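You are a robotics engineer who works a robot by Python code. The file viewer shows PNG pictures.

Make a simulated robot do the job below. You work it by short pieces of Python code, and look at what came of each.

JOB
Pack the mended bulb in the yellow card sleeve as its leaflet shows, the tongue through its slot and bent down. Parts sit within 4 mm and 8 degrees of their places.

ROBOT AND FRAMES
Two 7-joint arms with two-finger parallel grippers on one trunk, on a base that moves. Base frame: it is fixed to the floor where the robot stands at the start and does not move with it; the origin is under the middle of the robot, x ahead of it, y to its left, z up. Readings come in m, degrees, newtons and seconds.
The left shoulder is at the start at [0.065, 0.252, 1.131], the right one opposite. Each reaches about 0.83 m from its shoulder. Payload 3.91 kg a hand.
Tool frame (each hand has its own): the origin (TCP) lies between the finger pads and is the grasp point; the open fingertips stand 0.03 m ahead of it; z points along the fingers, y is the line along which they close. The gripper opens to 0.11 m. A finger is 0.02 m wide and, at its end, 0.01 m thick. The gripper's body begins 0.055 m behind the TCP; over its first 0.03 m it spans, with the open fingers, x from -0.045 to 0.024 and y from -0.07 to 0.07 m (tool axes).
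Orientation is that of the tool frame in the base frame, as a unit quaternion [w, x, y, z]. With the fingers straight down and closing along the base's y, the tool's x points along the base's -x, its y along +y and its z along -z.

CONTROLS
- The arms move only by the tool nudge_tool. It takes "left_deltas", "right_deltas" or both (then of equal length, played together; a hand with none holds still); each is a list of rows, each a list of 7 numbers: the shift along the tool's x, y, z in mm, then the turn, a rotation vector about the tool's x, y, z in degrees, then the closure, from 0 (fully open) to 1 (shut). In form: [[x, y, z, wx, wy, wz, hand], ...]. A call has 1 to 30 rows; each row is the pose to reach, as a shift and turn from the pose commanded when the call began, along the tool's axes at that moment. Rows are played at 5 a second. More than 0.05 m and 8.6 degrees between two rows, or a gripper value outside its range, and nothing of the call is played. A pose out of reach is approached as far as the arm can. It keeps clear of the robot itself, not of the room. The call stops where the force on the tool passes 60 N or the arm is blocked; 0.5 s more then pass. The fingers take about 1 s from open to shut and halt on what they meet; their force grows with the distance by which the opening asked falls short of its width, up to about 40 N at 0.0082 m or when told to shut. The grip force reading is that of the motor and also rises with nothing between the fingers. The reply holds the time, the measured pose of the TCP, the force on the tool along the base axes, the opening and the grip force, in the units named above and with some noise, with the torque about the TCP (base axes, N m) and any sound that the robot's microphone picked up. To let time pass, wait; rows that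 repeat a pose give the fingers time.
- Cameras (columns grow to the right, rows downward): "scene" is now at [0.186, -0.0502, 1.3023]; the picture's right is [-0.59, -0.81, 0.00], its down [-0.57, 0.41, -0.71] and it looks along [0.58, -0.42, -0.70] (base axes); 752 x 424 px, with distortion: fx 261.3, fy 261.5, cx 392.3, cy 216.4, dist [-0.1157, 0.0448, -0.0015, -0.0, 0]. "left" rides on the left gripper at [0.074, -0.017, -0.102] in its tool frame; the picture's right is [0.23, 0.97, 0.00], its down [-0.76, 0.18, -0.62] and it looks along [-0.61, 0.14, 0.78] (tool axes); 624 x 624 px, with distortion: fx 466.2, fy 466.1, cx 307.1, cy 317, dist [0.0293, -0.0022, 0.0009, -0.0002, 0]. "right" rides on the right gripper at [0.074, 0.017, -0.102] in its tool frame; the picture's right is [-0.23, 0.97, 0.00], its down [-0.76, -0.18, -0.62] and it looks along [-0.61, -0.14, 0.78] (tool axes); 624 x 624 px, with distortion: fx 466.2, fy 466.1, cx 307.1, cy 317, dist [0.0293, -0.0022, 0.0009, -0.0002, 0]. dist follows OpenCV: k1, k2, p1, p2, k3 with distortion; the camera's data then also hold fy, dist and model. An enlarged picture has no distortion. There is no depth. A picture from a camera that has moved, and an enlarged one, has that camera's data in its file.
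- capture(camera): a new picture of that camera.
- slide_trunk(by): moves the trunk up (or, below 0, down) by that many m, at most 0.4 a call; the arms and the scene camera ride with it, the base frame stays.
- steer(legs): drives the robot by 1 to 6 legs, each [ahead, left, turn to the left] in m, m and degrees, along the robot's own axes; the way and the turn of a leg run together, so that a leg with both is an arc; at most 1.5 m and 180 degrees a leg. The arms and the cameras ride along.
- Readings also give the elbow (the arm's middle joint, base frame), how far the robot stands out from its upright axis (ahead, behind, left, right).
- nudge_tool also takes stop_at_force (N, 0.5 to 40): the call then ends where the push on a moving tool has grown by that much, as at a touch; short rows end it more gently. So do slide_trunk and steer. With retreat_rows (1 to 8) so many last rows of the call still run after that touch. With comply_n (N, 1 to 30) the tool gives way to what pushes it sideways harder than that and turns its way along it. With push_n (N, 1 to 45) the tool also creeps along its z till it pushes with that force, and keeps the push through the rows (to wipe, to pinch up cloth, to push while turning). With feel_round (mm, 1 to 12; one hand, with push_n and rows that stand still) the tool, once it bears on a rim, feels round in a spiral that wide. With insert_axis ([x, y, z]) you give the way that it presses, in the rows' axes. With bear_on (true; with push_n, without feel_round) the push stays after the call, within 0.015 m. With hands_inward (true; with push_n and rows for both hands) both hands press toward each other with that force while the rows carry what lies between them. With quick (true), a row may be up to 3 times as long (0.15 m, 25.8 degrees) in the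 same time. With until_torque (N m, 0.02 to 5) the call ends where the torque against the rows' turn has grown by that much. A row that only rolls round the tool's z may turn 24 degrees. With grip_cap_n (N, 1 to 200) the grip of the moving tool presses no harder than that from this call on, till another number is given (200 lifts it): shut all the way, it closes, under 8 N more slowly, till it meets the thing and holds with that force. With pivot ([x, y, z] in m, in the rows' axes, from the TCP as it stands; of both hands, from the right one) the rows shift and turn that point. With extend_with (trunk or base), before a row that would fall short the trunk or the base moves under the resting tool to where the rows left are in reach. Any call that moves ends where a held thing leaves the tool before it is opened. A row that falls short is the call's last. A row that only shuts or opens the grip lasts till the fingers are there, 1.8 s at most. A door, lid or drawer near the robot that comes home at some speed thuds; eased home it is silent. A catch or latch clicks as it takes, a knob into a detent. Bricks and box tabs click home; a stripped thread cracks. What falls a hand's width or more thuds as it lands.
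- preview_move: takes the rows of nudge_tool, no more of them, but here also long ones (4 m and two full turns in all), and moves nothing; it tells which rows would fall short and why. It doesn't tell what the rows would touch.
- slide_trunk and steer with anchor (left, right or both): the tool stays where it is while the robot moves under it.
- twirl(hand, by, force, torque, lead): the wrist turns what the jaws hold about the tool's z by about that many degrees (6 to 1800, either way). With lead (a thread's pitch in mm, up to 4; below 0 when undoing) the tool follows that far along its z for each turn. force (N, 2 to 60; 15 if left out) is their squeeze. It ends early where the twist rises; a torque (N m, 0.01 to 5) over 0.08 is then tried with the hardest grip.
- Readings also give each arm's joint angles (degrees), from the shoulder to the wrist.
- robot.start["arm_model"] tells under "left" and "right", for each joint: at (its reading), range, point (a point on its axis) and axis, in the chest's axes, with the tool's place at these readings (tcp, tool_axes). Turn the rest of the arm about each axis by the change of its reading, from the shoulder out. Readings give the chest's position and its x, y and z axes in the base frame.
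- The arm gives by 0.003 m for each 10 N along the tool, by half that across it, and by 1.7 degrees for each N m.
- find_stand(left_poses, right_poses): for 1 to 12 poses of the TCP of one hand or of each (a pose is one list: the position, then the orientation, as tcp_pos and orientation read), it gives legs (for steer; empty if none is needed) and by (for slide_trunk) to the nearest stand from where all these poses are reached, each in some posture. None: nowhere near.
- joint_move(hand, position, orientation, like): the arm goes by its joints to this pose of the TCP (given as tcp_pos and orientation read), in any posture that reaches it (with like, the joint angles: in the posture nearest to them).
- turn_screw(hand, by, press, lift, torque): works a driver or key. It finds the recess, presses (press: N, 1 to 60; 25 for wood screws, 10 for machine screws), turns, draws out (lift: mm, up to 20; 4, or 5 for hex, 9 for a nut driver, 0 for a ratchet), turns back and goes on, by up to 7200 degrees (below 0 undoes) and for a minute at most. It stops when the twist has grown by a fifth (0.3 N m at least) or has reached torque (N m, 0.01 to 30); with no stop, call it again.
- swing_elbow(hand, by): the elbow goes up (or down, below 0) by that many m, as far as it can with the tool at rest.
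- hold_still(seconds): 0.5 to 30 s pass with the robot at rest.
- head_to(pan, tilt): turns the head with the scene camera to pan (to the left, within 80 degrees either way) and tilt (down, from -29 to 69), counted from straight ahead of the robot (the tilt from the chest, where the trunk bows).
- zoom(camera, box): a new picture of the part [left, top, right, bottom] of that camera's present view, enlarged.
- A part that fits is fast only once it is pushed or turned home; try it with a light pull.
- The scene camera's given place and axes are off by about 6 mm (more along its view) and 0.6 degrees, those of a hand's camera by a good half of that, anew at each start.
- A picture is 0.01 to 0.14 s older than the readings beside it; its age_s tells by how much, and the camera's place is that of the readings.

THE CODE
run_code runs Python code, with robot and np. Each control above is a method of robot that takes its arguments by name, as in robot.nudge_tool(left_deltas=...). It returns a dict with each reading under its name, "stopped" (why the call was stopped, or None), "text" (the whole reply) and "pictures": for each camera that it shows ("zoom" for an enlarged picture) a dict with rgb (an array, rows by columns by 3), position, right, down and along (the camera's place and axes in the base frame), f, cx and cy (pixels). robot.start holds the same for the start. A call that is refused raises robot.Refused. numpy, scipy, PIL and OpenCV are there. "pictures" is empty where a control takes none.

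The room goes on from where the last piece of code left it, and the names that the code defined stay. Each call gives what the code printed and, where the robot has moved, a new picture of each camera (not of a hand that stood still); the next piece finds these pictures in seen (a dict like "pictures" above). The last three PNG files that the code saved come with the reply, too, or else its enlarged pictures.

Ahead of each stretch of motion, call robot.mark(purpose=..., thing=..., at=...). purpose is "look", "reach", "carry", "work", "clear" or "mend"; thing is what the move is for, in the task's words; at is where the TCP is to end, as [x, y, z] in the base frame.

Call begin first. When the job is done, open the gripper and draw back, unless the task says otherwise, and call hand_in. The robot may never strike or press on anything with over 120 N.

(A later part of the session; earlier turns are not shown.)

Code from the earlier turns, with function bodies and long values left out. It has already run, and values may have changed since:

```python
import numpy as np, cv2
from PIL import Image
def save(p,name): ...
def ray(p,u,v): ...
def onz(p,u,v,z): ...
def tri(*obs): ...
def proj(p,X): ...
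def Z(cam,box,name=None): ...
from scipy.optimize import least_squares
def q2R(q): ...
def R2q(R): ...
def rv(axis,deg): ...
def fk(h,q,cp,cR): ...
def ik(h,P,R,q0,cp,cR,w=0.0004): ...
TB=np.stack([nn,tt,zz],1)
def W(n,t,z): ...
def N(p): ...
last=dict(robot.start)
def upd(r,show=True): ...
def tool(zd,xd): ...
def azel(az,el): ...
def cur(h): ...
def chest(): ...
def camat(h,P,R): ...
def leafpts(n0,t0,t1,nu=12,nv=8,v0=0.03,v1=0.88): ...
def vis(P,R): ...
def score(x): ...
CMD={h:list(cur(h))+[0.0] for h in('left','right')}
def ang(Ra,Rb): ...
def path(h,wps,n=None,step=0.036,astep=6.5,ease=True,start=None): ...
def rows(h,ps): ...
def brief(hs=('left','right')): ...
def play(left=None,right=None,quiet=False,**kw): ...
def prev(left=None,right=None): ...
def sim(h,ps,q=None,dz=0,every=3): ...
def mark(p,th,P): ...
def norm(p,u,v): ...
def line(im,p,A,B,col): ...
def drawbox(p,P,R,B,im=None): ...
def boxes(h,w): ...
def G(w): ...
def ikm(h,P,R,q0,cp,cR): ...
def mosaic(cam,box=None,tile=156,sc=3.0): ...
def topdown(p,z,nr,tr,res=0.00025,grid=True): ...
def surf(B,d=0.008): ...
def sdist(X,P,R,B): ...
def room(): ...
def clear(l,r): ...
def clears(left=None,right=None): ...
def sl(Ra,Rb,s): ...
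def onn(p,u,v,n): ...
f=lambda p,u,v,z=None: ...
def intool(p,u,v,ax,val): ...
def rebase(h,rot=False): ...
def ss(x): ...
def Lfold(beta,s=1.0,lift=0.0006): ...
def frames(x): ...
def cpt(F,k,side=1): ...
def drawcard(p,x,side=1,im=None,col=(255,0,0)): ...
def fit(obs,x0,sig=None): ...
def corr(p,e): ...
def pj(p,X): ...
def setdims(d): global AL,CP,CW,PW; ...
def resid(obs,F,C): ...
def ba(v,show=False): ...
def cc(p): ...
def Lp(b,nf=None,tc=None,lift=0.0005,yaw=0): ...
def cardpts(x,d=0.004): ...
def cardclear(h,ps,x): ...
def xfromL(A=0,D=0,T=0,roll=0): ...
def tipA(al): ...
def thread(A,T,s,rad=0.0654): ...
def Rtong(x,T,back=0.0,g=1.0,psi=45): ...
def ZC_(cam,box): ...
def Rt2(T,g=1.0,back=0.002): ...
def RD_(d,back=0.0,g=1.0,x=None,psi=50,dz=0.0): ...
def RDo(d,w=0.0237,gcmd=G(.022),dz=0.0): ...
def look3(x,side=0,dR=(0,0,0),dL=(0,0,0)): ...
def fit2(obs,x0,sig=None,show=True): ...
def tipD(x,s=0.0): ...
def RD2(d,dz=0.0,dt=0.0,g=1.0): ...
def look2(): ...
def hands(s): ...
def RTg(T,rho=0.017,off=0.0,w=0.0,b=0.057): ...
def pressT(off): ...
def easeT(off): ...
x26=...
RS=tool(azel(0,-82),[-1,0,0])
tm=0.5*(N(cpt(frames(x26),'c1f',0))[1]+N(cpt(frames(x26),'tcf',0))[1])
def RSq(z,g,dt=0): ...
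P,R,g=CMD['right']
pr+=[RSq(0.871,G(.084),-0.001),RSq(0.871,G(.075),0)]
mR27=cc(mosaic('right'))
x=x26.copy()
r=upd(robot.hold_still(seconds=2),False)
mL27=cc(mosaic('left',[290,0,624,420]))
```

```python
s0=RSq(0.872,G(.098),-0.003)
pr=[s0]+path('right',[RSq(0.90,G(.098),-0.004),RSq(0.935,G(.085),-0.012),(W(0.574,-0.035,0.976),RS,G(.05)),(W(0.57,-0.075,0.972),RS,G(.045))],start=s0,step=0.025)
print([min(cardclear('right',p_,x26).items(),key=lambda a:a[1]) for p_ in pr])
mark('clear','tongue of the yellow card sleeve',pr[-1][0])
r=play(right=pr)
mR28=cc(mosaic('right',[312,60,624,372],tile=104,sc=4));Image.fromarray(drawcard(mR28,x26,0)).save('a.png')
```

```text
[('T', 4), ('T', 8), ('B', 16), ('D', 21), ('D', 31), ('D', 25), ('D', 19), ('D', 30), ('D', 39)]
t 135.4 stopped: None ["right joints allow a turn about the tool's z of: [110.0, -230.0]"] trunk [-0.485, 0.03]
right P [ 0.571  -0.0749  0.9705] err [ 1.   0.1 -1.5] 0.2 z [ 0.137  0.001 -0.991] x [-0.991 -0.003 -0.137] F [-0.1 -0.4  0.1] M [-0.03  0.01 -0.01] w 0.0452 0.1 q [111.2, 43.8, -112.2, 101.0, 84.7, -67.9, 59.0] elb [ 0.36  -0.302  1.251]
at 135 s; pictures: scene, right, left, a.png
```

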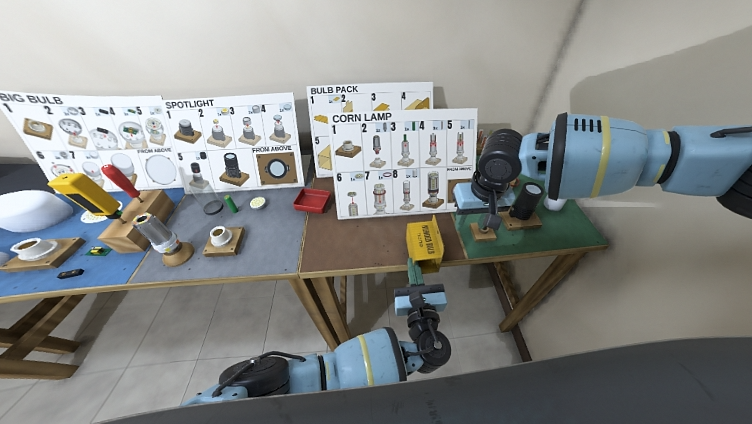

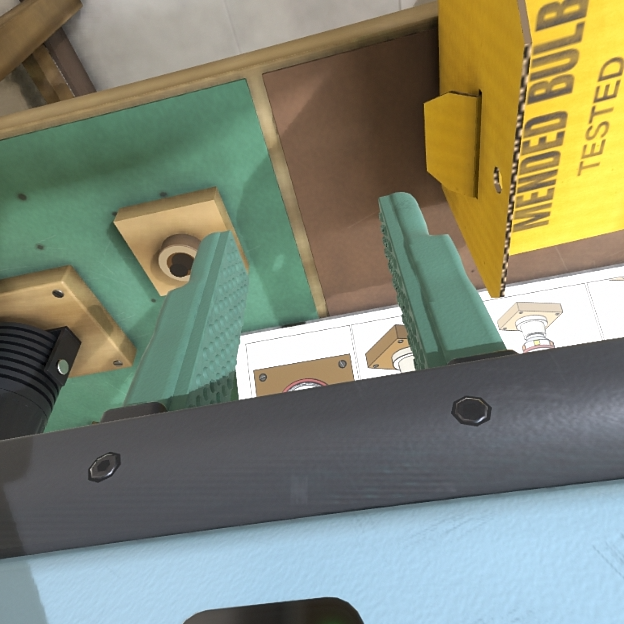

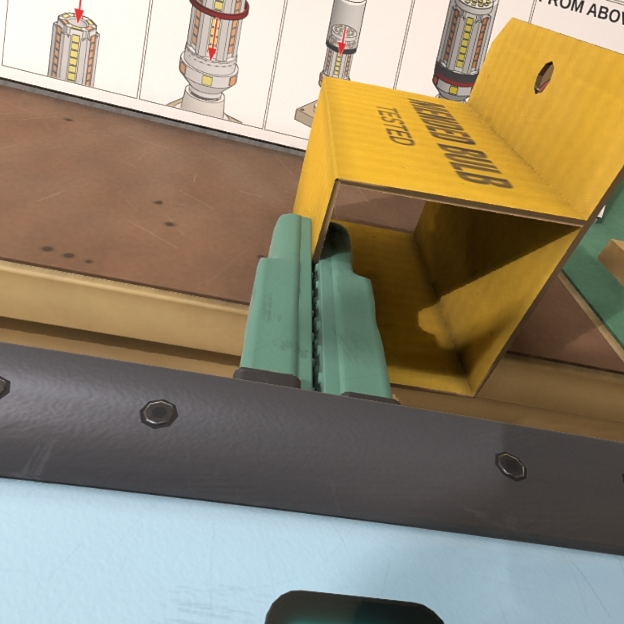

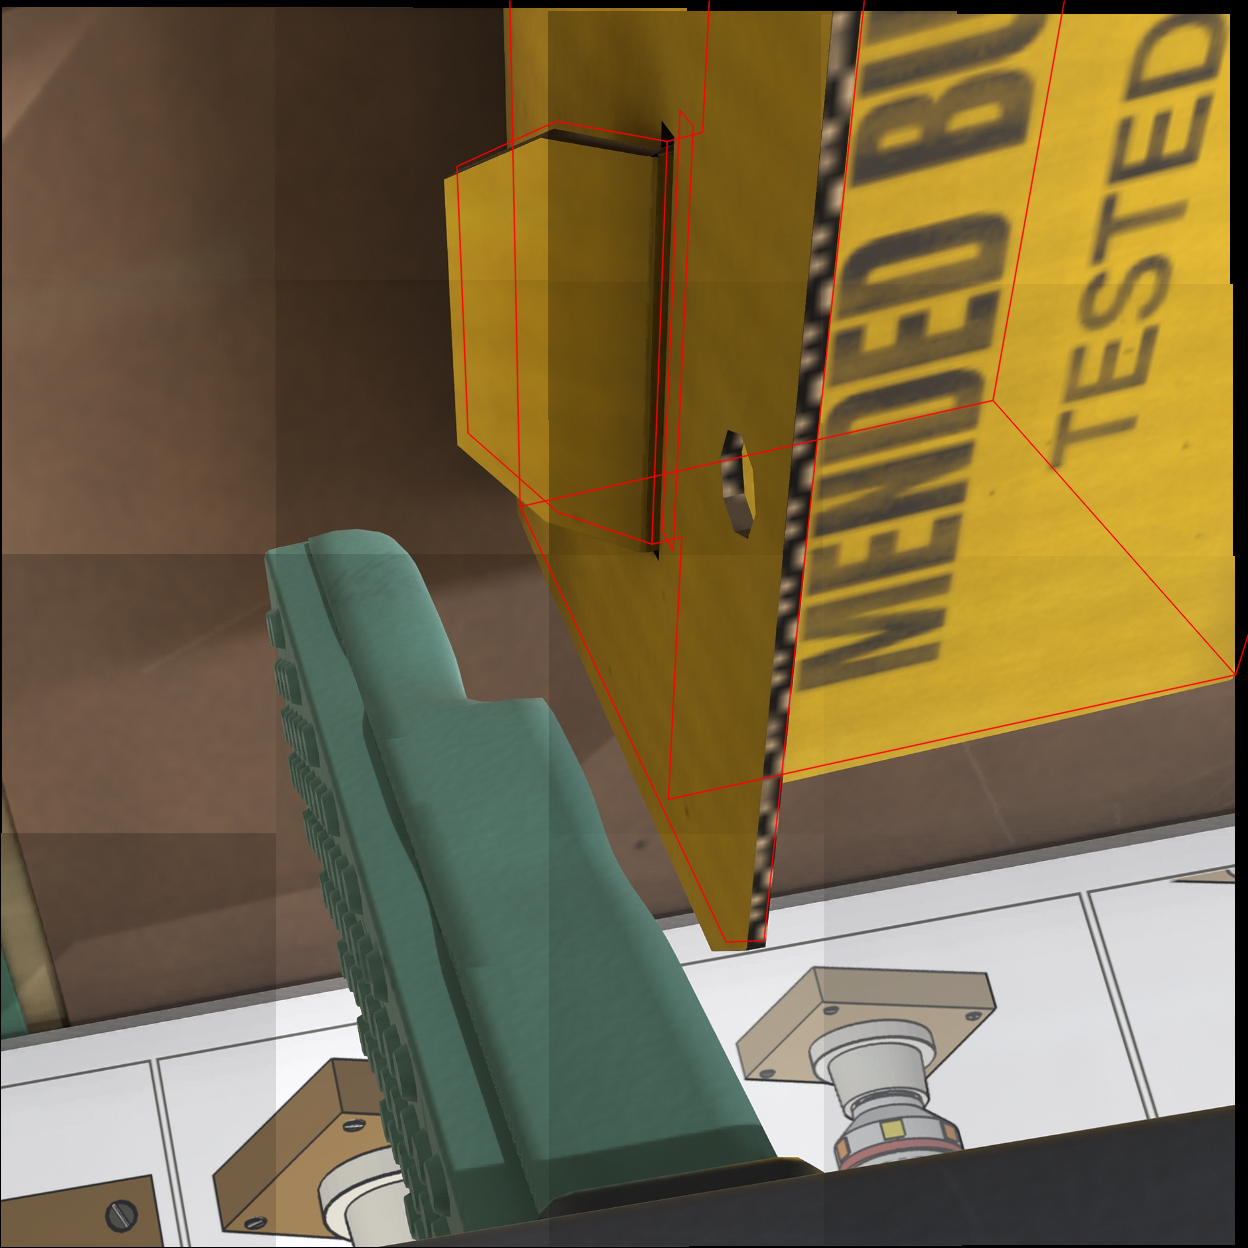

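```python
def slab(o,u,a0,a1):
    n=np.array([-u[1],u[0]]);return np.array([o+u*a+n*s*0.0008 for a,s in((a0,-1),(a1,-1),(a1,1),(a0,1))])
def sep(P,Q):
    best=-1
    for S_ in(P,Q):
        for i in range(2):
            e=S_[i+1]-S_[i];e/=np.linalg.norm(e);a,b=P@e,Q@e;best=max(best,a.min()-b.max(),b.min()-a.max())
    return best
def gap2(b,A,d,T):
    F=frames([0,0,0,0,0,0,b,A,d,T]);g=lambda k:(F[k][0][1:],F[k][1][1:,1])
    oD,uD=g('D');lo=slab(oD,-uD,0,.0635);hi=slab(oD,-uD,.0673,.101);full=slab(oD,-uD,0,.101)
    Tn=slab(*g('T'),0,.024);st_=slab(*g('A'),.0644,.0675);Ap=slab(*g('A'),0,.0644)
    return 1000*min(sep(Tn,lo),sep(Tn,hi),sep(st_,lo),sep(st_,hi),sep(Ap,full))
def hook(d,T,s,rad=0.0654):
    def f(v):
        F=frames([0,0,0,0,0,0,v[0],v[1],d,T]);X=F['T'][0]+(F['T'][1] if s<=.024 else F['A'][1])@[0,.024-s,0]
        return (X-F['D'][0]-F['D'][1]@[0,-rad,0])[1:]*1000
    return least_squares(f,[180-d-3,d-5]).x
for d,T in((52,88),(46,88),(72,54)):
    print(d,T)
    for s in(-.004,0,.004,.01,.016,.02,.023,.025):
        b,A=hook(d,T,s);print('  ',s,round(b,1),round(A,1),'theta',round(b+A+T+d-180,1),'gap',round(max(gap2(*hook(d,T,s,r_),d,T) for r_ in(.065,.0654,.0658,.0662)),2))
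print([np.round(thread(70,54,s),1) for s in(0,.004,.012,.02,.026)])
```

```text
52 88
   -0.004 119.1 42.9 theta 122.0 gap 2.2
   0 120.6 43.7 theta 124.3 gap 0.64
   0.004 121.9 44.8 theta 126.7 gap 0.24
   0.01 123.6 47.0 theta 130.6 gap 0.12
   0.016 124.8 50.1 theta 134.9 gap -0.02
   0.02 125.4 52.7 theta 138.0 gap -0.12
   0.023 125.6 54.8 theta 140.4 gap 0.07
   0.025 126.7 53.9 theta 140.6 gap 0.26
46 88
   -0.004 124.5 38.4 theta 116.9 gap 2.43
   0 126.1 39.0 theta 119.1 gap 0.8
   0.004 127.5 39.9 theta 121.4 gap 0.4
   0.01 129.3 41.9 theta 125.2 gap 0.29
   0.016 130.6 44.7 theta 129.3 gap 0.16
   0.02 131.2 47.2 theta 132.4 gap 0.07
   0.023 131.4 49.3 theta 134.7 gap 0.23
   0.025 132.6 48.2 theta 134.8 gap 0.17
72 54
   -0.004 88.7 78.2 theta 112.9 gap 2.59
   0 91.4 77.3 theta 114.7 gap 0.77
   0.004 94.0 76.5 theta 116.5 gap 0.54
   0.01 97.8 75.5 theta 119.3 gap 0.47
   0.016 101.4 74.8 theta 122.2 gap 0.38
   0.02 103.7 74.5 theta 124.3 gap 0.32
   0.023 105.4 74.5 theta 125.9 gap 0.27
   0.025 106.9 73.3 theta 126.2 gap 0.76
[array([100.9,  61.9, 106.8]), array([102.2,  63.4, 109.6]), array([105.1,  65.7, 114.8]), array([108.6,  67. , 119.6]), array([109.9,  69.9, 123.8])]
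at 135 s; pictures: none, as the robot has not moved
```

```python
import inspect
print(CMD)
print(x26)
p=robot.capture(camera='scene')['pictures']['scene']
from PIL import Image
Image.fromarray(p['rgb']).save('/tmp/a.png')
p=robot.capture(camera='left')['pictures']['left']; Image.fromarray(p['rgb']).save('/tmp/b.png')
p=robot.capture(camera='right')['pictures']['right']; Image.fromarray(p['rgb']).save('/tmp/c.png')
```

```text
{'left': [array([ 0.5116, -0.1177,  0.8568]), array([[ 0.    , -0.3305,  0.9438],
       [ 0.    , -0.9438, -0.3305],
       [ 1.    ,  0.    ,  0.    ]]), 1.0], 'right': [array([ 0.5132, -0.2592,  0.972 ]), array([[-0.9346,  0.3305,  0.1314],
       [ 0.3273,  0.9438, -0.046 ],
       [-0.1392, -0.    , -0.9903]]), 0.5909090909090909]}
[ 0.5263  0.0572  0.8242 -0.9539  0.0362  0.1072 90.1421 88.5053 89.6766
 54.1537]
at 135 s; pictures: a.png, b.png, c.png
```

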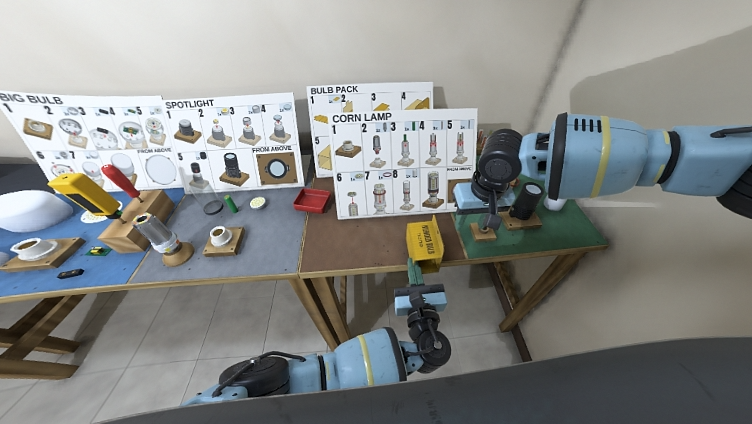

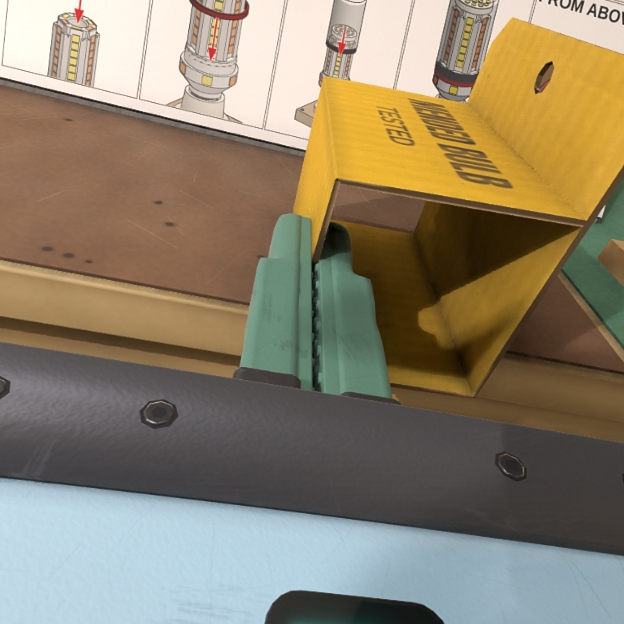

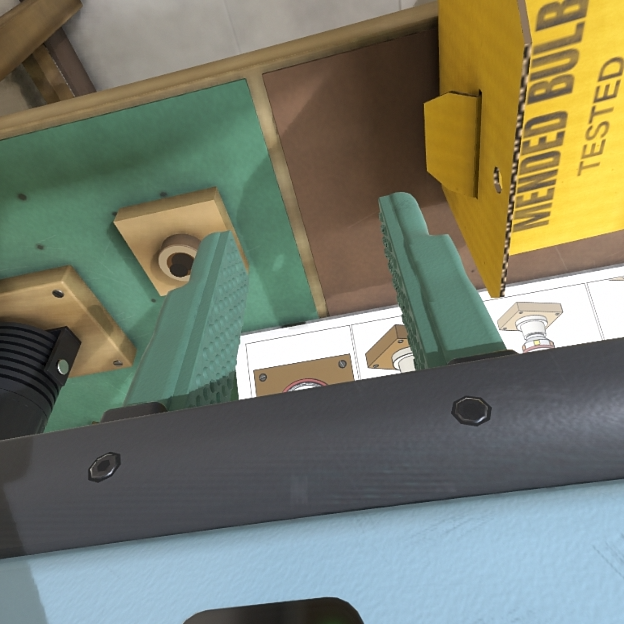

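```python
names=['za','zb','zc','z1','z0','z2','za_','zc_','zr1']
ims=[cv2.resize(np.asarray(globals()[k]['rgb']),(600,340)) for k in names]
Image.fromarray(np.vstack([np.hstack(ims[i:i+3]) for i in(0,3,6)])).save('a.png')
```

```text
at 135 s; pictures: a.png
```

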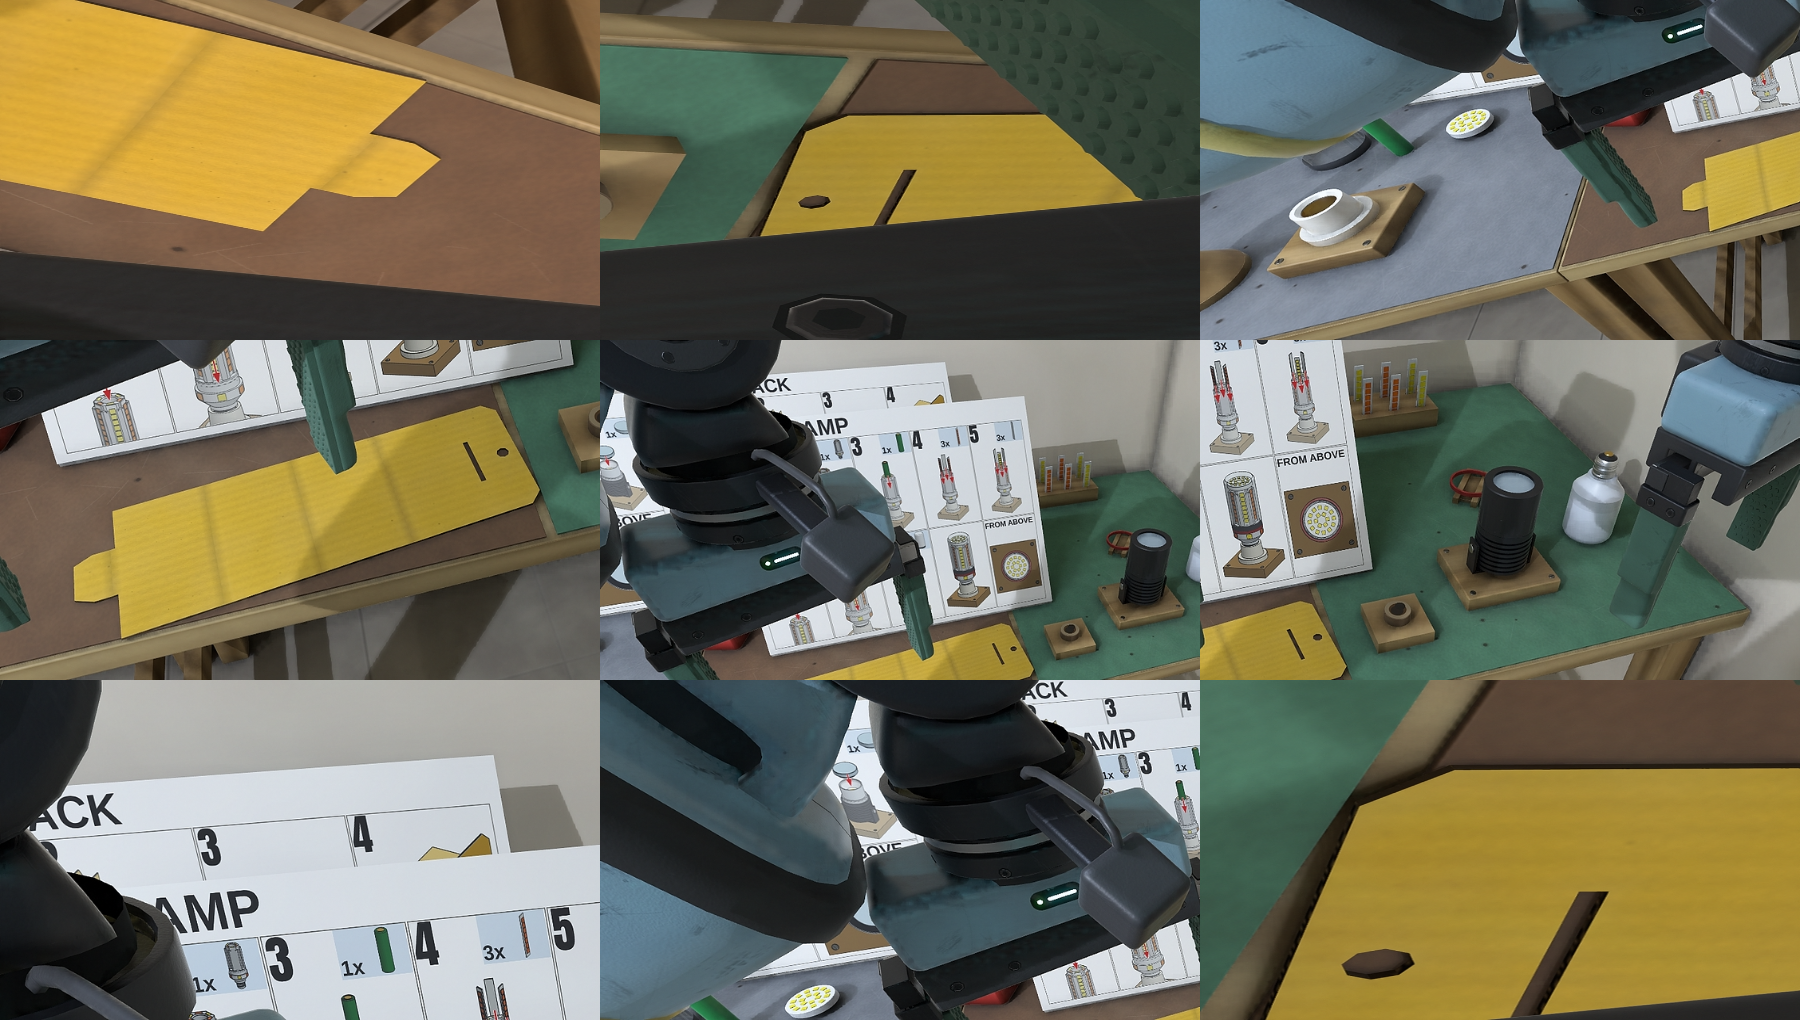

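```python
names=['zs1','zs2','s1a','l1a','l1b','s1b','s1c','pL','m']
ims=[cv2.resize(np.asarray(globals()[k]['rgb']),(600,400)) for k in names]
Image.fromarray(np.vstack([np.hstack(ims[i:i+3]) for i in(0,3,6)])).save('a.png')
```

```text
at 135 s; pictures: a.png
```

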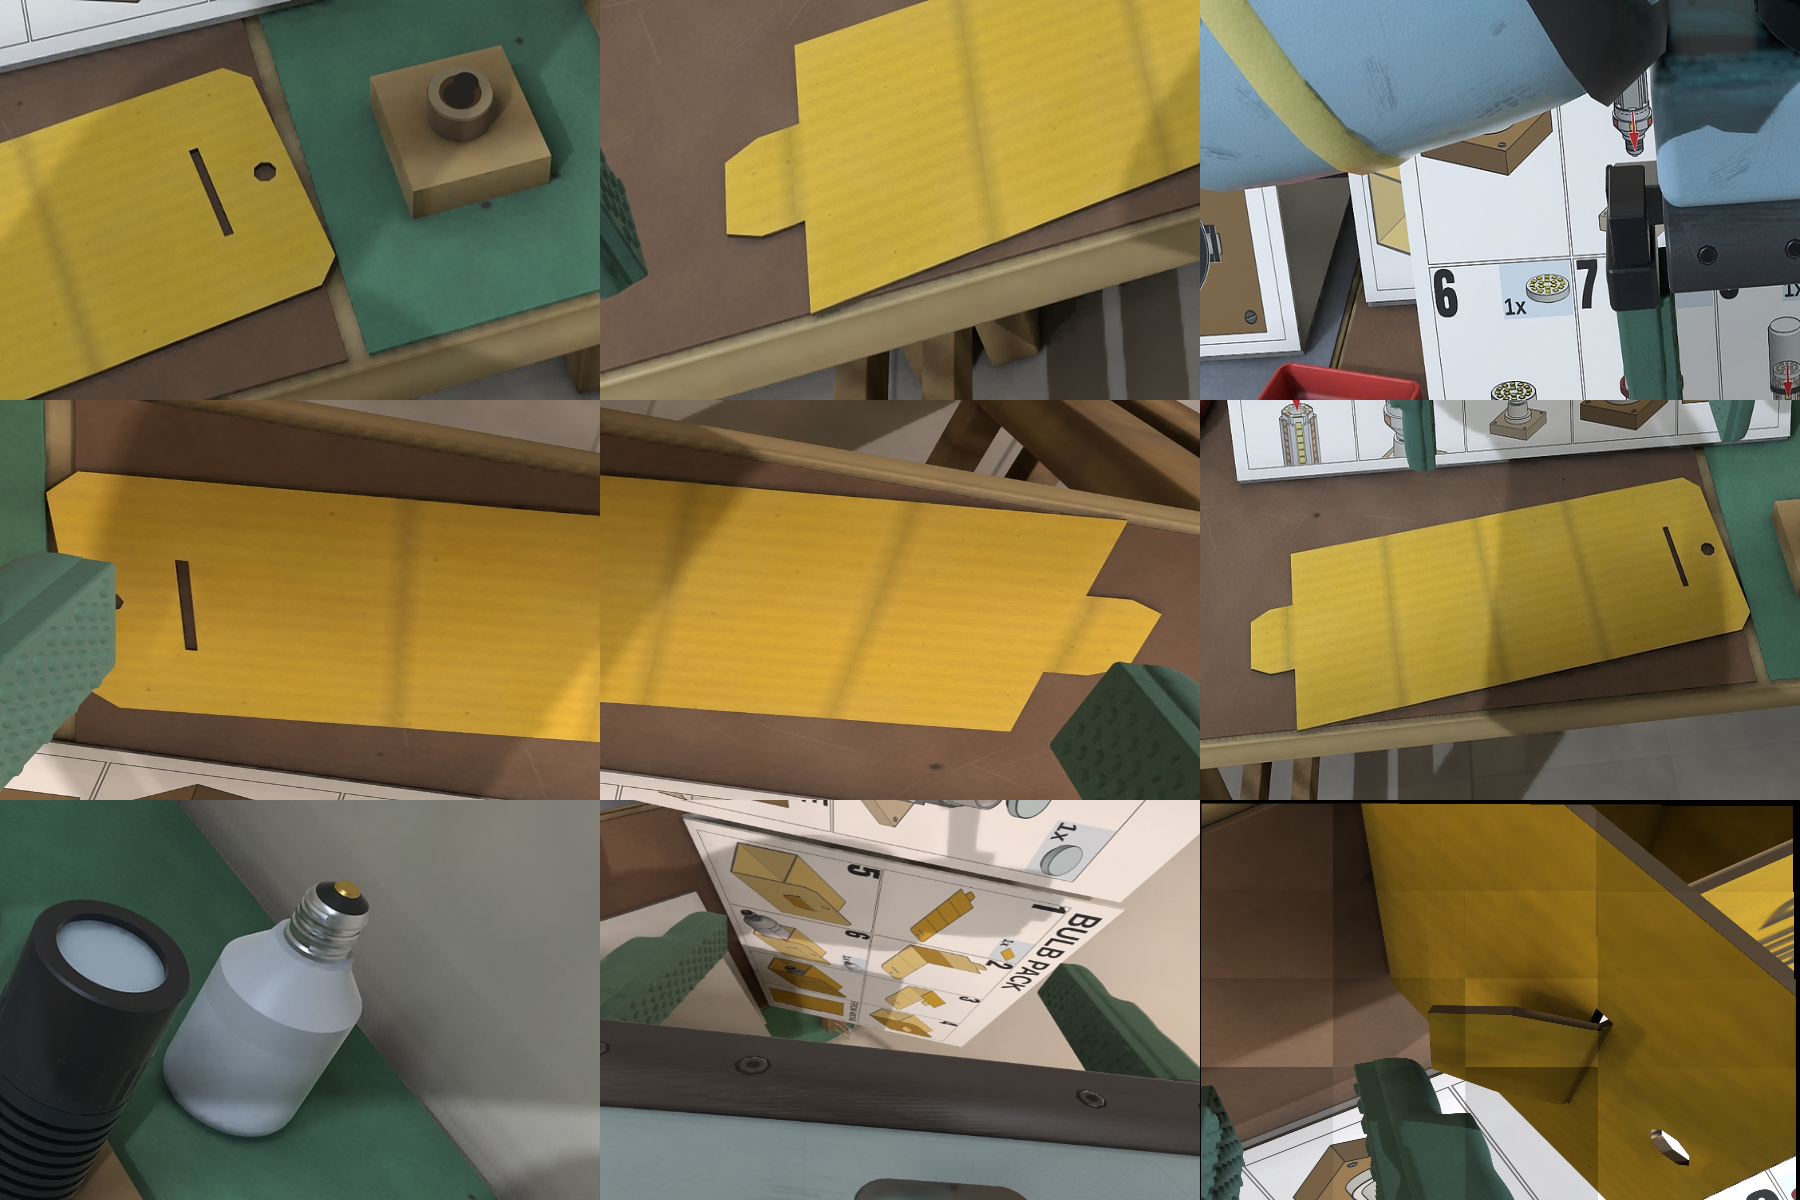

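```python
xP=np.array([0.5263,0.0572,0.8245,0,0,0,90,88,89,54])
p1=path('right',[RD_(89,back=0.035,g=G(0.024),x=xP,dz=0.008),RD_(89,g=G(0.02),x=xP,dz=0.001)])
print(len(p1));clears(None,p1)
for ps in p1: print(np.round(N(ps[0]),3),cardclear('right',ps,x26))
prev(None,p1)
for s,d in zip([0.0263,0.024,0.02,0.016,0.012,0.008,0.004,0.0,-0.004],[76,73,71,69,67,65,63,61,58]):
    b,A=hook(d,54,s);print(s,d,round(b,1),round(A,1),'rel',round(b+A+54+d-270,1),'gap',round(gap2(b,A,d,54),2))
```

```text
8
hand-hand [114, 104, 94, 79, 63, 42, 32, 32]
L-room [25, 25, 25, 25, 25, 25, 25, 25]
R-room [112, 131, 140, 145, 140, 123, 98, 82]
[ 0.559 -0.067  0.976] {'C': 123, 'B': 109, 'A': 61, 'T': 59, 'D': 34}
[ 0.538 -0.054  0.983] {'C': 128, 'B': 103, 'A': 62, 'T': 64, 'D': 31}
[ 0.517 -0.038  0.989] {'C': 133, 'B': 97, 'A': 66, 'T': 75, 'D': 33}
[ 0.502 -0.026  0.99 ] {'C': 135, 'B': 92, 'A': 69, 'T': 83, 'D': 38}
[ 0.496 -0.016  0.983] {'C': 129, 'B': 83, 'A': 65, 'T': 81, 'D': 35}
[ 0.501 -0.011  0.967] {'C': 113, 'B': 68, 'A': 48, 'T': 66, 'D': 20}
[ 0.515 -0.01   0.945] {'C': 90, 'B': 53, 'A': 24, 'T': 40, 'D': 8}
[ 0.525 -0.01   0.931] {'C': 77, 'B': 49, 'A': 11, 'T': 24, 'D': 7}
every row is in reach
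0.0263 76 104.0 75.8 rel 39.8 gap -0.22
0.024 73 105.0 75.4 rel 37.4 gap 0.22
0.02 71 104.7 73.6 rel 33.3 gap 0.35
0.016 69 104.4 72.2 rel 29.5 gap 0.46
0.012 67 103.9 71.1 rel 25.9 gap 0.56
0.008 65 103.3 70.3 rel 22.5 gap 0.65
0.004 63 102.6 69.7 rel 19.3 gap 0.73
0.0 61 101.8 69.4 rel 16.2 gap 0.8
-0.004 58 101.8 68.7 rel 12.4 gap 2.93
at 135 s; pictures: scene
```

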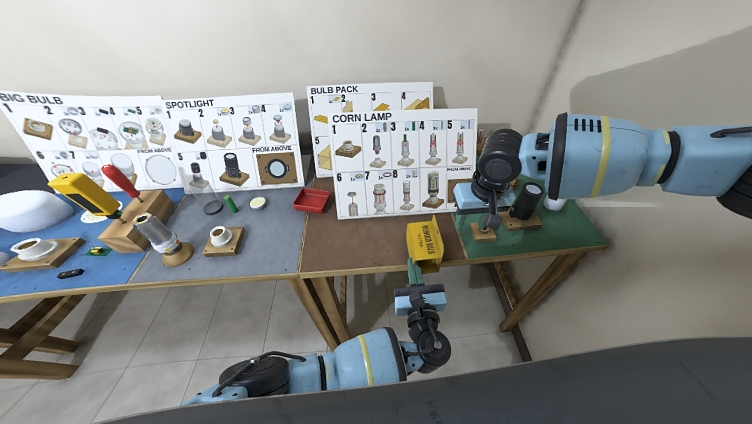

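```python
def X_(b,A,d,T,x=None):
    x=np.array(xP if x is None else x);x[6:]=[b,A,d,T];return x
def RH(x,a,b,gap,psi=50,m=None):
    """jaws parallel to top panel A; fingertip centre at (b,a); m = offset of the jaws' middle along A's inner normal"""
    o,R=frames(x)['A'];o=TB@o;R=TB@R;bb,u,mm=R.T
    c,s=np.cos(np.radians(psi)),np.sin(np.radians(psi))
    z=bb*c-u*s;xx=-bb*s-u*c;Rt=np.stack([xx,np.cross(z,xx),z],1)
    m=gap/2-0.0012 if m is None else m
    return (o+bb*b+u*a+mm*m-0.03*z,Rt,G(gap))
cp,cR=chest();q=np.array(last['right_joint angles'],float)
def chk(nm,l,r,x):
    global q
    q,e,mg,j=ikm('right',r[0],r[1],q,cp,cR)
    print(nm,clear(l,r),cardclear('right',r,x),'ik',round(e*1000,1),round(mg),j,np.round(q))
for b,d in((90,89),(104,76),(105,72),(102,60),(100,54),(85,54),(70,54)): chk(('D',b,d),Lp(b),RD_(d,x=xP),X_(b,70,d,54))
for b in(70,76):
  x=X_(b,70,52,54)
  for psi in(50,60):
    for a in(0.098,0.05): chk(('hem',b,psi,a),Lp(b),RH(x,a,0.064,0.0135,psi),x)
for b,A in((70,70),(90,55),(105,45),(122,38),(122,44)):
  x=X_(b,A,52,88)
  for psi,a,bb in((55,0.025,0.006),(50,0.04,0.006),(45,0.045,0.006)): chk(('fork',b,A,psi,a),Lp(b),RH(x,a,bb,0.006,psi,m=0),x)
```

```text
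('D', 90, 89) [32 25 81] {'C': 77, 'B': 58, 'A': -4, 'T': 11, 'D': 0} ik 0.0 20 4 [ 73.  45. -86. 124.  22. -81.  84.]
('D', 104, 76) [28 22 77] {'C': 77, 'B': 60, 'A': 5, 'T': 19, 'D': 0} ik 0.0 19 4 [ 57.  53. -67. 125.  23. -66.  79.]
('D', 105, 72) [34 22 75] {'C': 77, 'B': 64, 'A': 7, 'T': 20, 'D': 0} ik 0.0 19 4 [ 51.  54. -61. 125.  25. -62.  77.]
('D', 102, 60) [64 22 67] {'C': 77, 'B': 82, 'A': 18, 'T': 24, 'D': 0} ik 0.0 22 4 [ 33.  55. -43. 122.  32. -48.  69.]
('D', 100, 54) [69 23 62] {'C': 77, 'B': 91, 'A': 28, 'T': 25, 'D': 0} ik 0.0 24 4 [ 25.  53. -33. 120.  39. -42.  62.]
('D', 85, 54) [68 24 62] {'C': 77, 'B': 108, 'A': 55, 'T': 35, 'D': 0} ik 0.0 24 4 [ 25.  53. -33. 120.  39. -42.  62.]
('D', 70, 54) [74 20 62] {'C': 77, 'B': 119, 'A': 83, 'T': 62, 'D': 0} ik 0.0 24 4 [ 25.  53. -33. 120.  39. -42.  62.]
('hem', 70, 50, 0.098) [ 75  20 106] {'C': 103, 'B': 92, 'A': 27, 'T': 10, 'D': 30} ik 0.0 29 4 [ 35.  45. -34. 115.  49. -41.  62.]
('hem', 70, 50, 0.05) [33 20 75] {'C': 72, 'B': 44, 'A': 1, 'T': -7, 'D': 14} ik 0.0 32 4 [ 33.  38. -36. 112.  42. -41.  62.]
('hem', 70, 60, 0.098) [ 97  20 106] {'C': 104, 'B': 93, 'A': 29, 'T': 11, 'D': 39} ik 0.0 35 4 [ 43.  48. -40. 109.  69. -44.  51.]
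('hem', 70, 60, 0.05) [54 20 76] {'C': 73, 'B': 45, 'A': 1, 'T': -7, 'D': 14} ik 0.0 37 4 [ 44.  44. -46. 107.  62. -40.  55.]
('hem', 76, 50, 0.098) [75 22 98] {'C': 96, 'B': 92, 'A': 27, 'T': 10, 'D': 25} ik 0.0 32 4 [ 33.  48. -35. 112.  58. -32.  58.]
('hem', 76, 50, 0.05) [33 22 72] {'C': 69, 'B': 44, 'A': 1, 'T': -7, 'D': -2} ik 0.0 35 4 [ 30.  39. -33. 109.  50. -35.  57.]
('hem', 76, 60, 0.098) [97 22 99] {'C': 97, 'B': 93, 'A': 29, 'T': 11, 'D': 35} ik 0.0 38 4 [ 34.  43. -28. 106.  76. -46.  39.]
('hem', 76, 60, 0.05) [54 22 72] {'C': 70, 'B': 45, 'A': 1, 'T': -7, 'D': -2} ik 0.0 40 4 [ 36.  41. -36. 104.  70. -40.  43.]
('fork', 70, 70, 55, 0.025) [18 20 73] {'C': 64, 'B': 20, 'A': 3, 'T': 39, 'D': 33} ik 0.0 25 4 [ 28.  39. -37. 119.  40. -44.  65.]
('fork', 70, 70, 50, 0.04) [31 20 82] {'C': 73, 'B': 34, 'A': 3, 'T': 31, 'D': 37} ik 0.0 22 4 [ 22.  37. -32. 122.  33. -44.  66.]
('fork', 70, 70, 45, 0.045) [22 20 84] {'C': 76, 'B': 38, 'A': 3, 'T': 28, 'D': 44} ik 0.0 20 4 [ 18.  33. -29. 124.  26. -44.  67.]
('fork', 90, 55, 55, 0.025) [24 25 75] {'C': 66, 'B': 20, 'A': 3, 'T': 39, 'D': 25} ik 0.0 26 4 [ 24.  42. -33. 118.  50. -37.  58.]
('fork', 90, 55, 50, 0.04) [37 25 83] {'C': 74, 'B': 34, 'A': 3, 'T': 31, 'D': 34} ik 0.0 23 4 [ 18.  40. -27. 121.  44. -38.  60.]
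('fork', 90, 55, 45, 0.045) [30 25 85] {'C': 76, 'B': 38, 'A': 3, 'T': 28, 'D': 41} ik 0.0 22 4 [ 14.  36. -24. 122.  35. -38.  62.]
('fork', 105, 45, 55, 0.025) [26 22 71] {'C': 61, 'B': 20, 'A': 3, 'T': 39, 'D': 26} ik 0.0 29 4 [ 22.  46. -33. 115.  62. -29.  50.]
('fork', 105, 45, 50, 0.04) [28 22 78] {'C': 69, 'B': 34, 'A': 3, 'T': 31, 'D': 33} ik 0.0 26 4 [ 17.  45. -28. 118.  54. -28.  56.]
('fork', 105, 45, 45, 0.045) [23 22 79] {'C': 71, 'B': 38, 'A': 3, 'T': 28, 'D': 33} ik 0.0 24 4 [ 12.  39. -22. 120.  45. -29.  57.]
('fork', 122, 38, 55, 0.025) [19 16 58] {'C': 50, 'B': 20, 'A': 3, 'T': 39, 'D': 12} ik 0.0 36 4 [ 12.  35. -16. 108.  87. -36.  20.]
('fork', 122, 38, 50, 0.04) [21 16 64] {'C': 55, 'B': 34, 'A': 3, 'T': 31, 'D': 8} ik 0.0 33 4 [  7.  29.  -9. 111.  81. -37.  21.]
('fork', 122, 38, 45, 0.045) [17 16 65] {'C': 57, 'B': 38, 'A': 3, 'T': 28, 'D': 8} ik 0.0 31 4 [  7.  36. -15. 113.  77. -24.  29.]
('fork', 122, 44, 55, 0.025) [24 16 55] {'C': 47, 'B': 20, 'A': 3, 'T': 39, 'D': 9} ik 0.0 40 4 [  9.  23.  -5. 104.  90. -47.  12.]
('fork', 122, 44, 50, 0.04) [27 16 59] {'C': 51, 'B': 34, 'A': 3, 'T': 31, 'D': 4} ik 0.0 37 4 [  6.  23.  -4. 107.  89. -42.  13.]
('fork', 122, 44, 45, 0.045) [22 16 60] {'C': 53, 'B': 38, 'A': 3, 'T': 28, 'D': 6} ik 0.0 35 4 [  4.  24.  -5. 109.  87. -34.  15.]
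at 135 s; pictures: none, as the robot has not moved
```

```python
p1=path('right',[RD_(89,back=0.022,g=G(0.028),x=xP,dz=0.008),RD_(89,g=G(0.018),x=xP,dz=0.0015)],n=8)
p1.append(RD_(89,g=G(0.018),x=xP,dz=0.0015))
print([min(cardclear('right',ps,x26).values()) for ps in p1])
mark('mend','slotted panel of the yellow card sleeve',p1[-1][0])
r=play(right=p1[:-1])
a=cc(mosaic('right',[230,60,480,300],tile=125,sc=3.5));mR30=a
Image.fromarray(drawcard(a,x26,-1)).save('a.png')
```

```text
[34, 29, 28, 30, 27, 17, 9, 6, 6]
t 137.4 stopped: None ["right joints allow a turn about the tool's z of: [160.0, -300.0]"] trunk [-0.485, 0.03]
right P [ 0.5213 -0.0093  0.9318] err [-3.2  0.5 -0.2] 0.3 z [ 0.64   0.013 -0.768] x [-0.768  0.007 -0.64 ] F [ 0.4 -0.4  0.6] M [-0.01 -0.03  0.  ] w 0.0184 0.0 q [102.0, 40.6, -118.5, 124.7, 27.9, -71.2, 105.4] elb [ 0.369 -0.29   1.207]
at 137 s; pictures: scene, right, left, a.png
```

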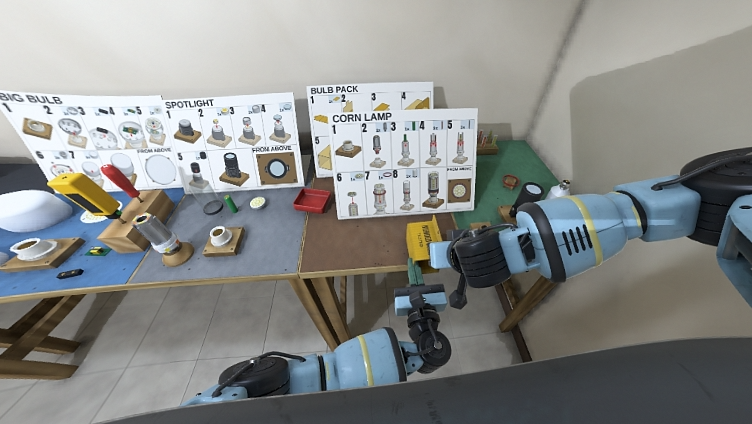

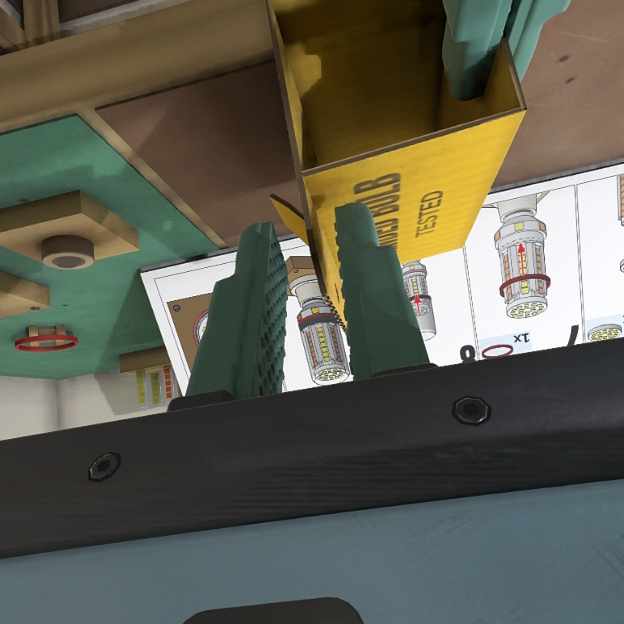

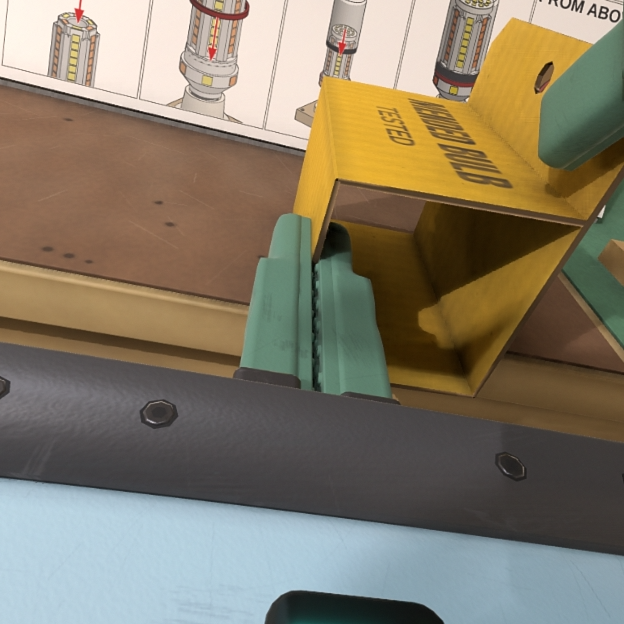

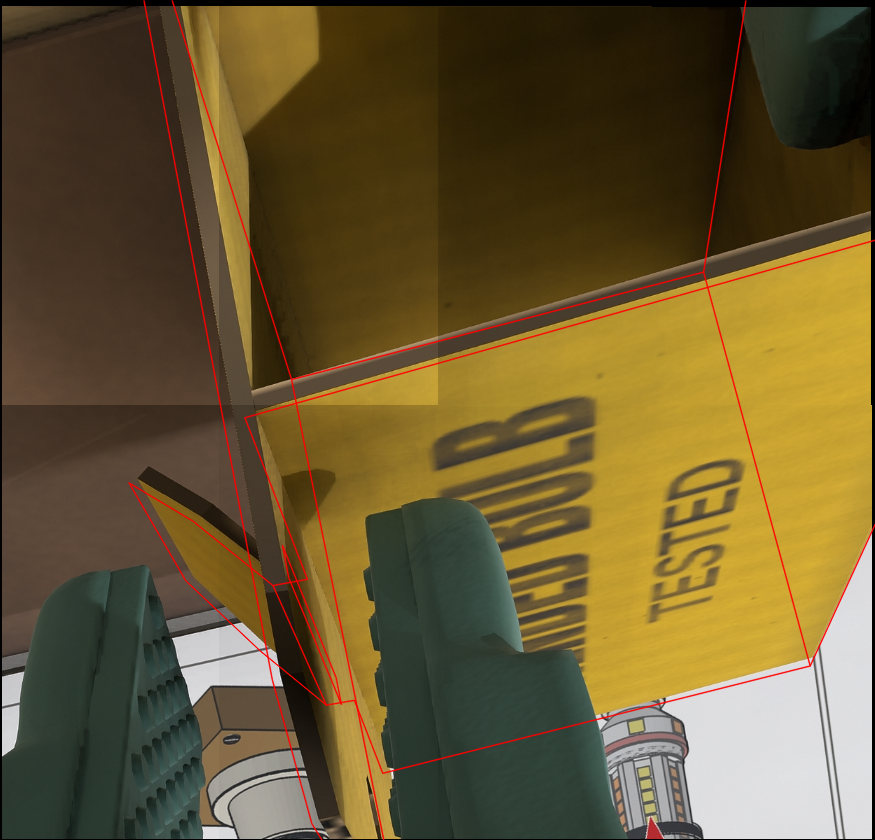

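```python
offD=W(0.002,0.0003,0.0003)
def RDp(d,g=1.0,back=0.0):
    P,R,g=RD_(d,g=g,x=xP,back=back);return (P+offD+[0,0,-0.001*min(1,(89-d)/8)],R,g)
mark('mend','slotted panel of the yellow card sleeve',RDp(76)[0])
r=play(right=[RDp(89,g=G(0.010)),RDp(89),RDp(89)],grip_cap_n=30)
brief(['left'])
ss=[0.1,0.28,0.48,0.68,0.86,1.0]
r=play(left=[Lp(90+14*s,lift=0.0008) for s in ss],right=[RDp(89-13*s) for s in ss],stop_at_force=12)
```

```text
t 138.5 stopped: None ["right joints allow a turn about the tool's z of: [160.0, -300.0]"] trunk [-0.485, 0.03]
right P [ 0.5253 -0.0092  0.9304] err [-1.3  0.3 -0.4] 0.2 z [ 0.64   0.016 -0.768] x [-0.768  0.011 -0.64 ] F [-0.2  0.5  1.1] M [ 0.13 -0.01 -0.03] w 0.0013 35.0 q [101.9, 40.8, -118.4, 124.2, 27.9, -70.5, 105.1] elb [ 0.368 -0.293  1.207]
left P [0.5227 0.0595 0.8563] err [ 0.9  1.5 -0.5] 0.3 z [1.    0.    0.004] x [-0.004  0.001  1.   ] F [ 0.9 -0.3 -0.1] M [-0.05 -0.04 -0.03] w 0.0008 39.5 q [46.6, -6.3, -90.2, 66.9, -59.1, -80.7, -75.5] elb [0.265 0.342 0.955]
t 140.2 stopped: None ["left joints allow a turn about the tool's z of: [100.0, -150.0]", "right joints allow a turn about the tool's z of: [160.0, -300.0]"] trunk [-0.485, 0.03]
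left P [0.5219 0.0492 0.8595] err [ 0.1 -0.8  3.7] 0.9 z [1.    0.003 0.006] x [-0.005 -0.228  0.974] F [ 1.7 -1.3  4.4] M [-0.33 -0.08  0.15] w 0.0008 39.7 q [47.6, -7.9, -91.6, 65.4, -57.6, -81.6, -88.3] elb [0.268 0.334 0.96 ]
right P [ 0.5233 -0.0338  0.924 ] err [-3.2 -0.5 -2.6] 0.7 z [ 0.637  0.192 -0.747] x [-0.771  0.147 -0.62 ] F [-2.2  2.1 -0.1] M [0.03 0.13 0.02] w 0.0013 35.1 q [99.7, 51.6, -118.1, 125.0, 21.7, -54.6, 108.1] elb [ 0.324 -0.337  1.199]
at 140 s; pictures: scene, right, left
```

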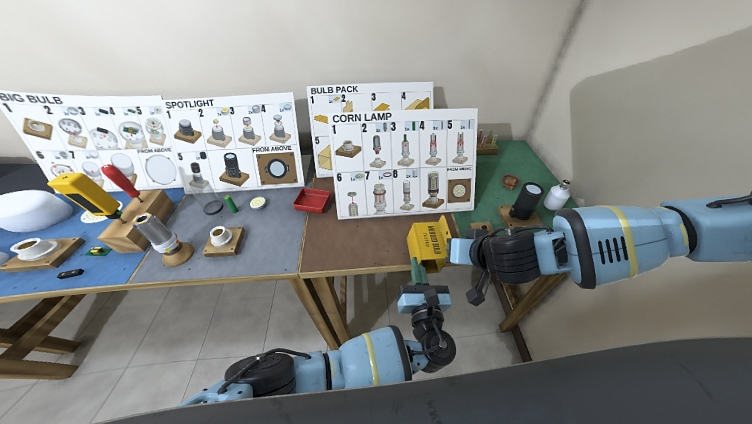

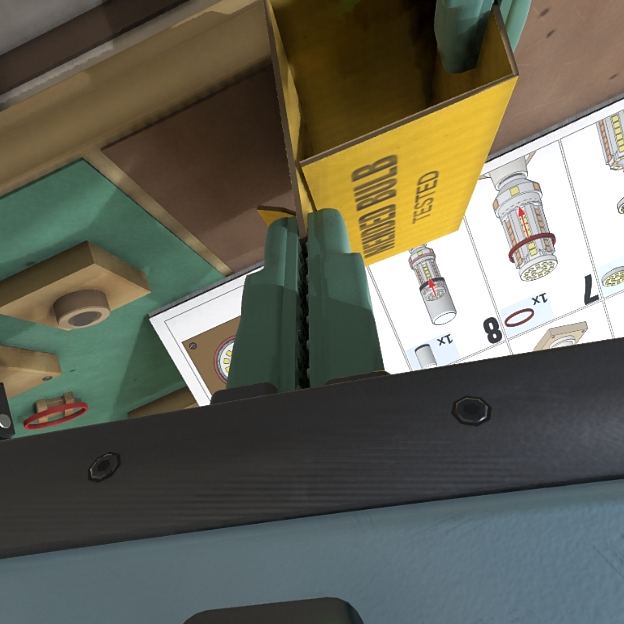

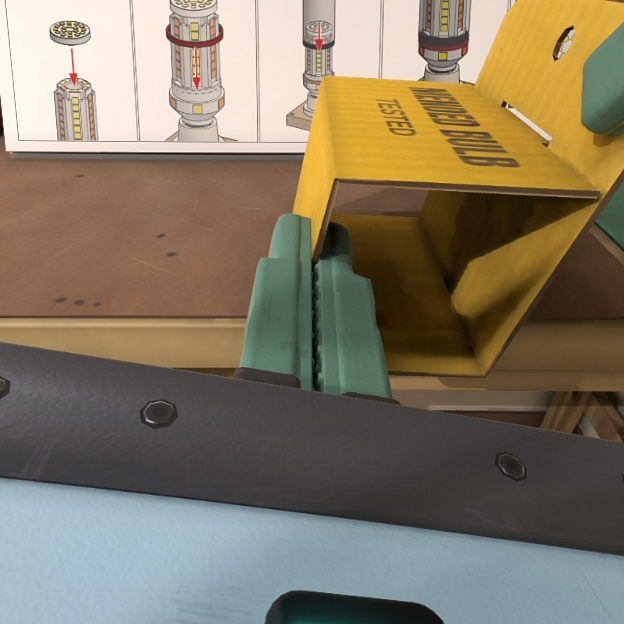

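```python
b=cc(mosaic('left',[290,20,624,400],tile=125,sc=3));mL31=b
a=cc(mosaic('right',[240,0,540,260],tile=125,sc=3.5));mR31=a
x31=xfromL(A=77,D=76,T=54,roll=2);print(x31)
Image.fromarray(drawcard(b,x31,-1)).save('b.png');Image.fromarray(drawcard(a,x31,-1)).save('a.png')
```

```text
[  0.5267   0.0568   0.8274   2.      -0.3376   0.1621 101.1559  77.
  76.      54.    ]
at 140 s; pictures: b.png, a.png
```

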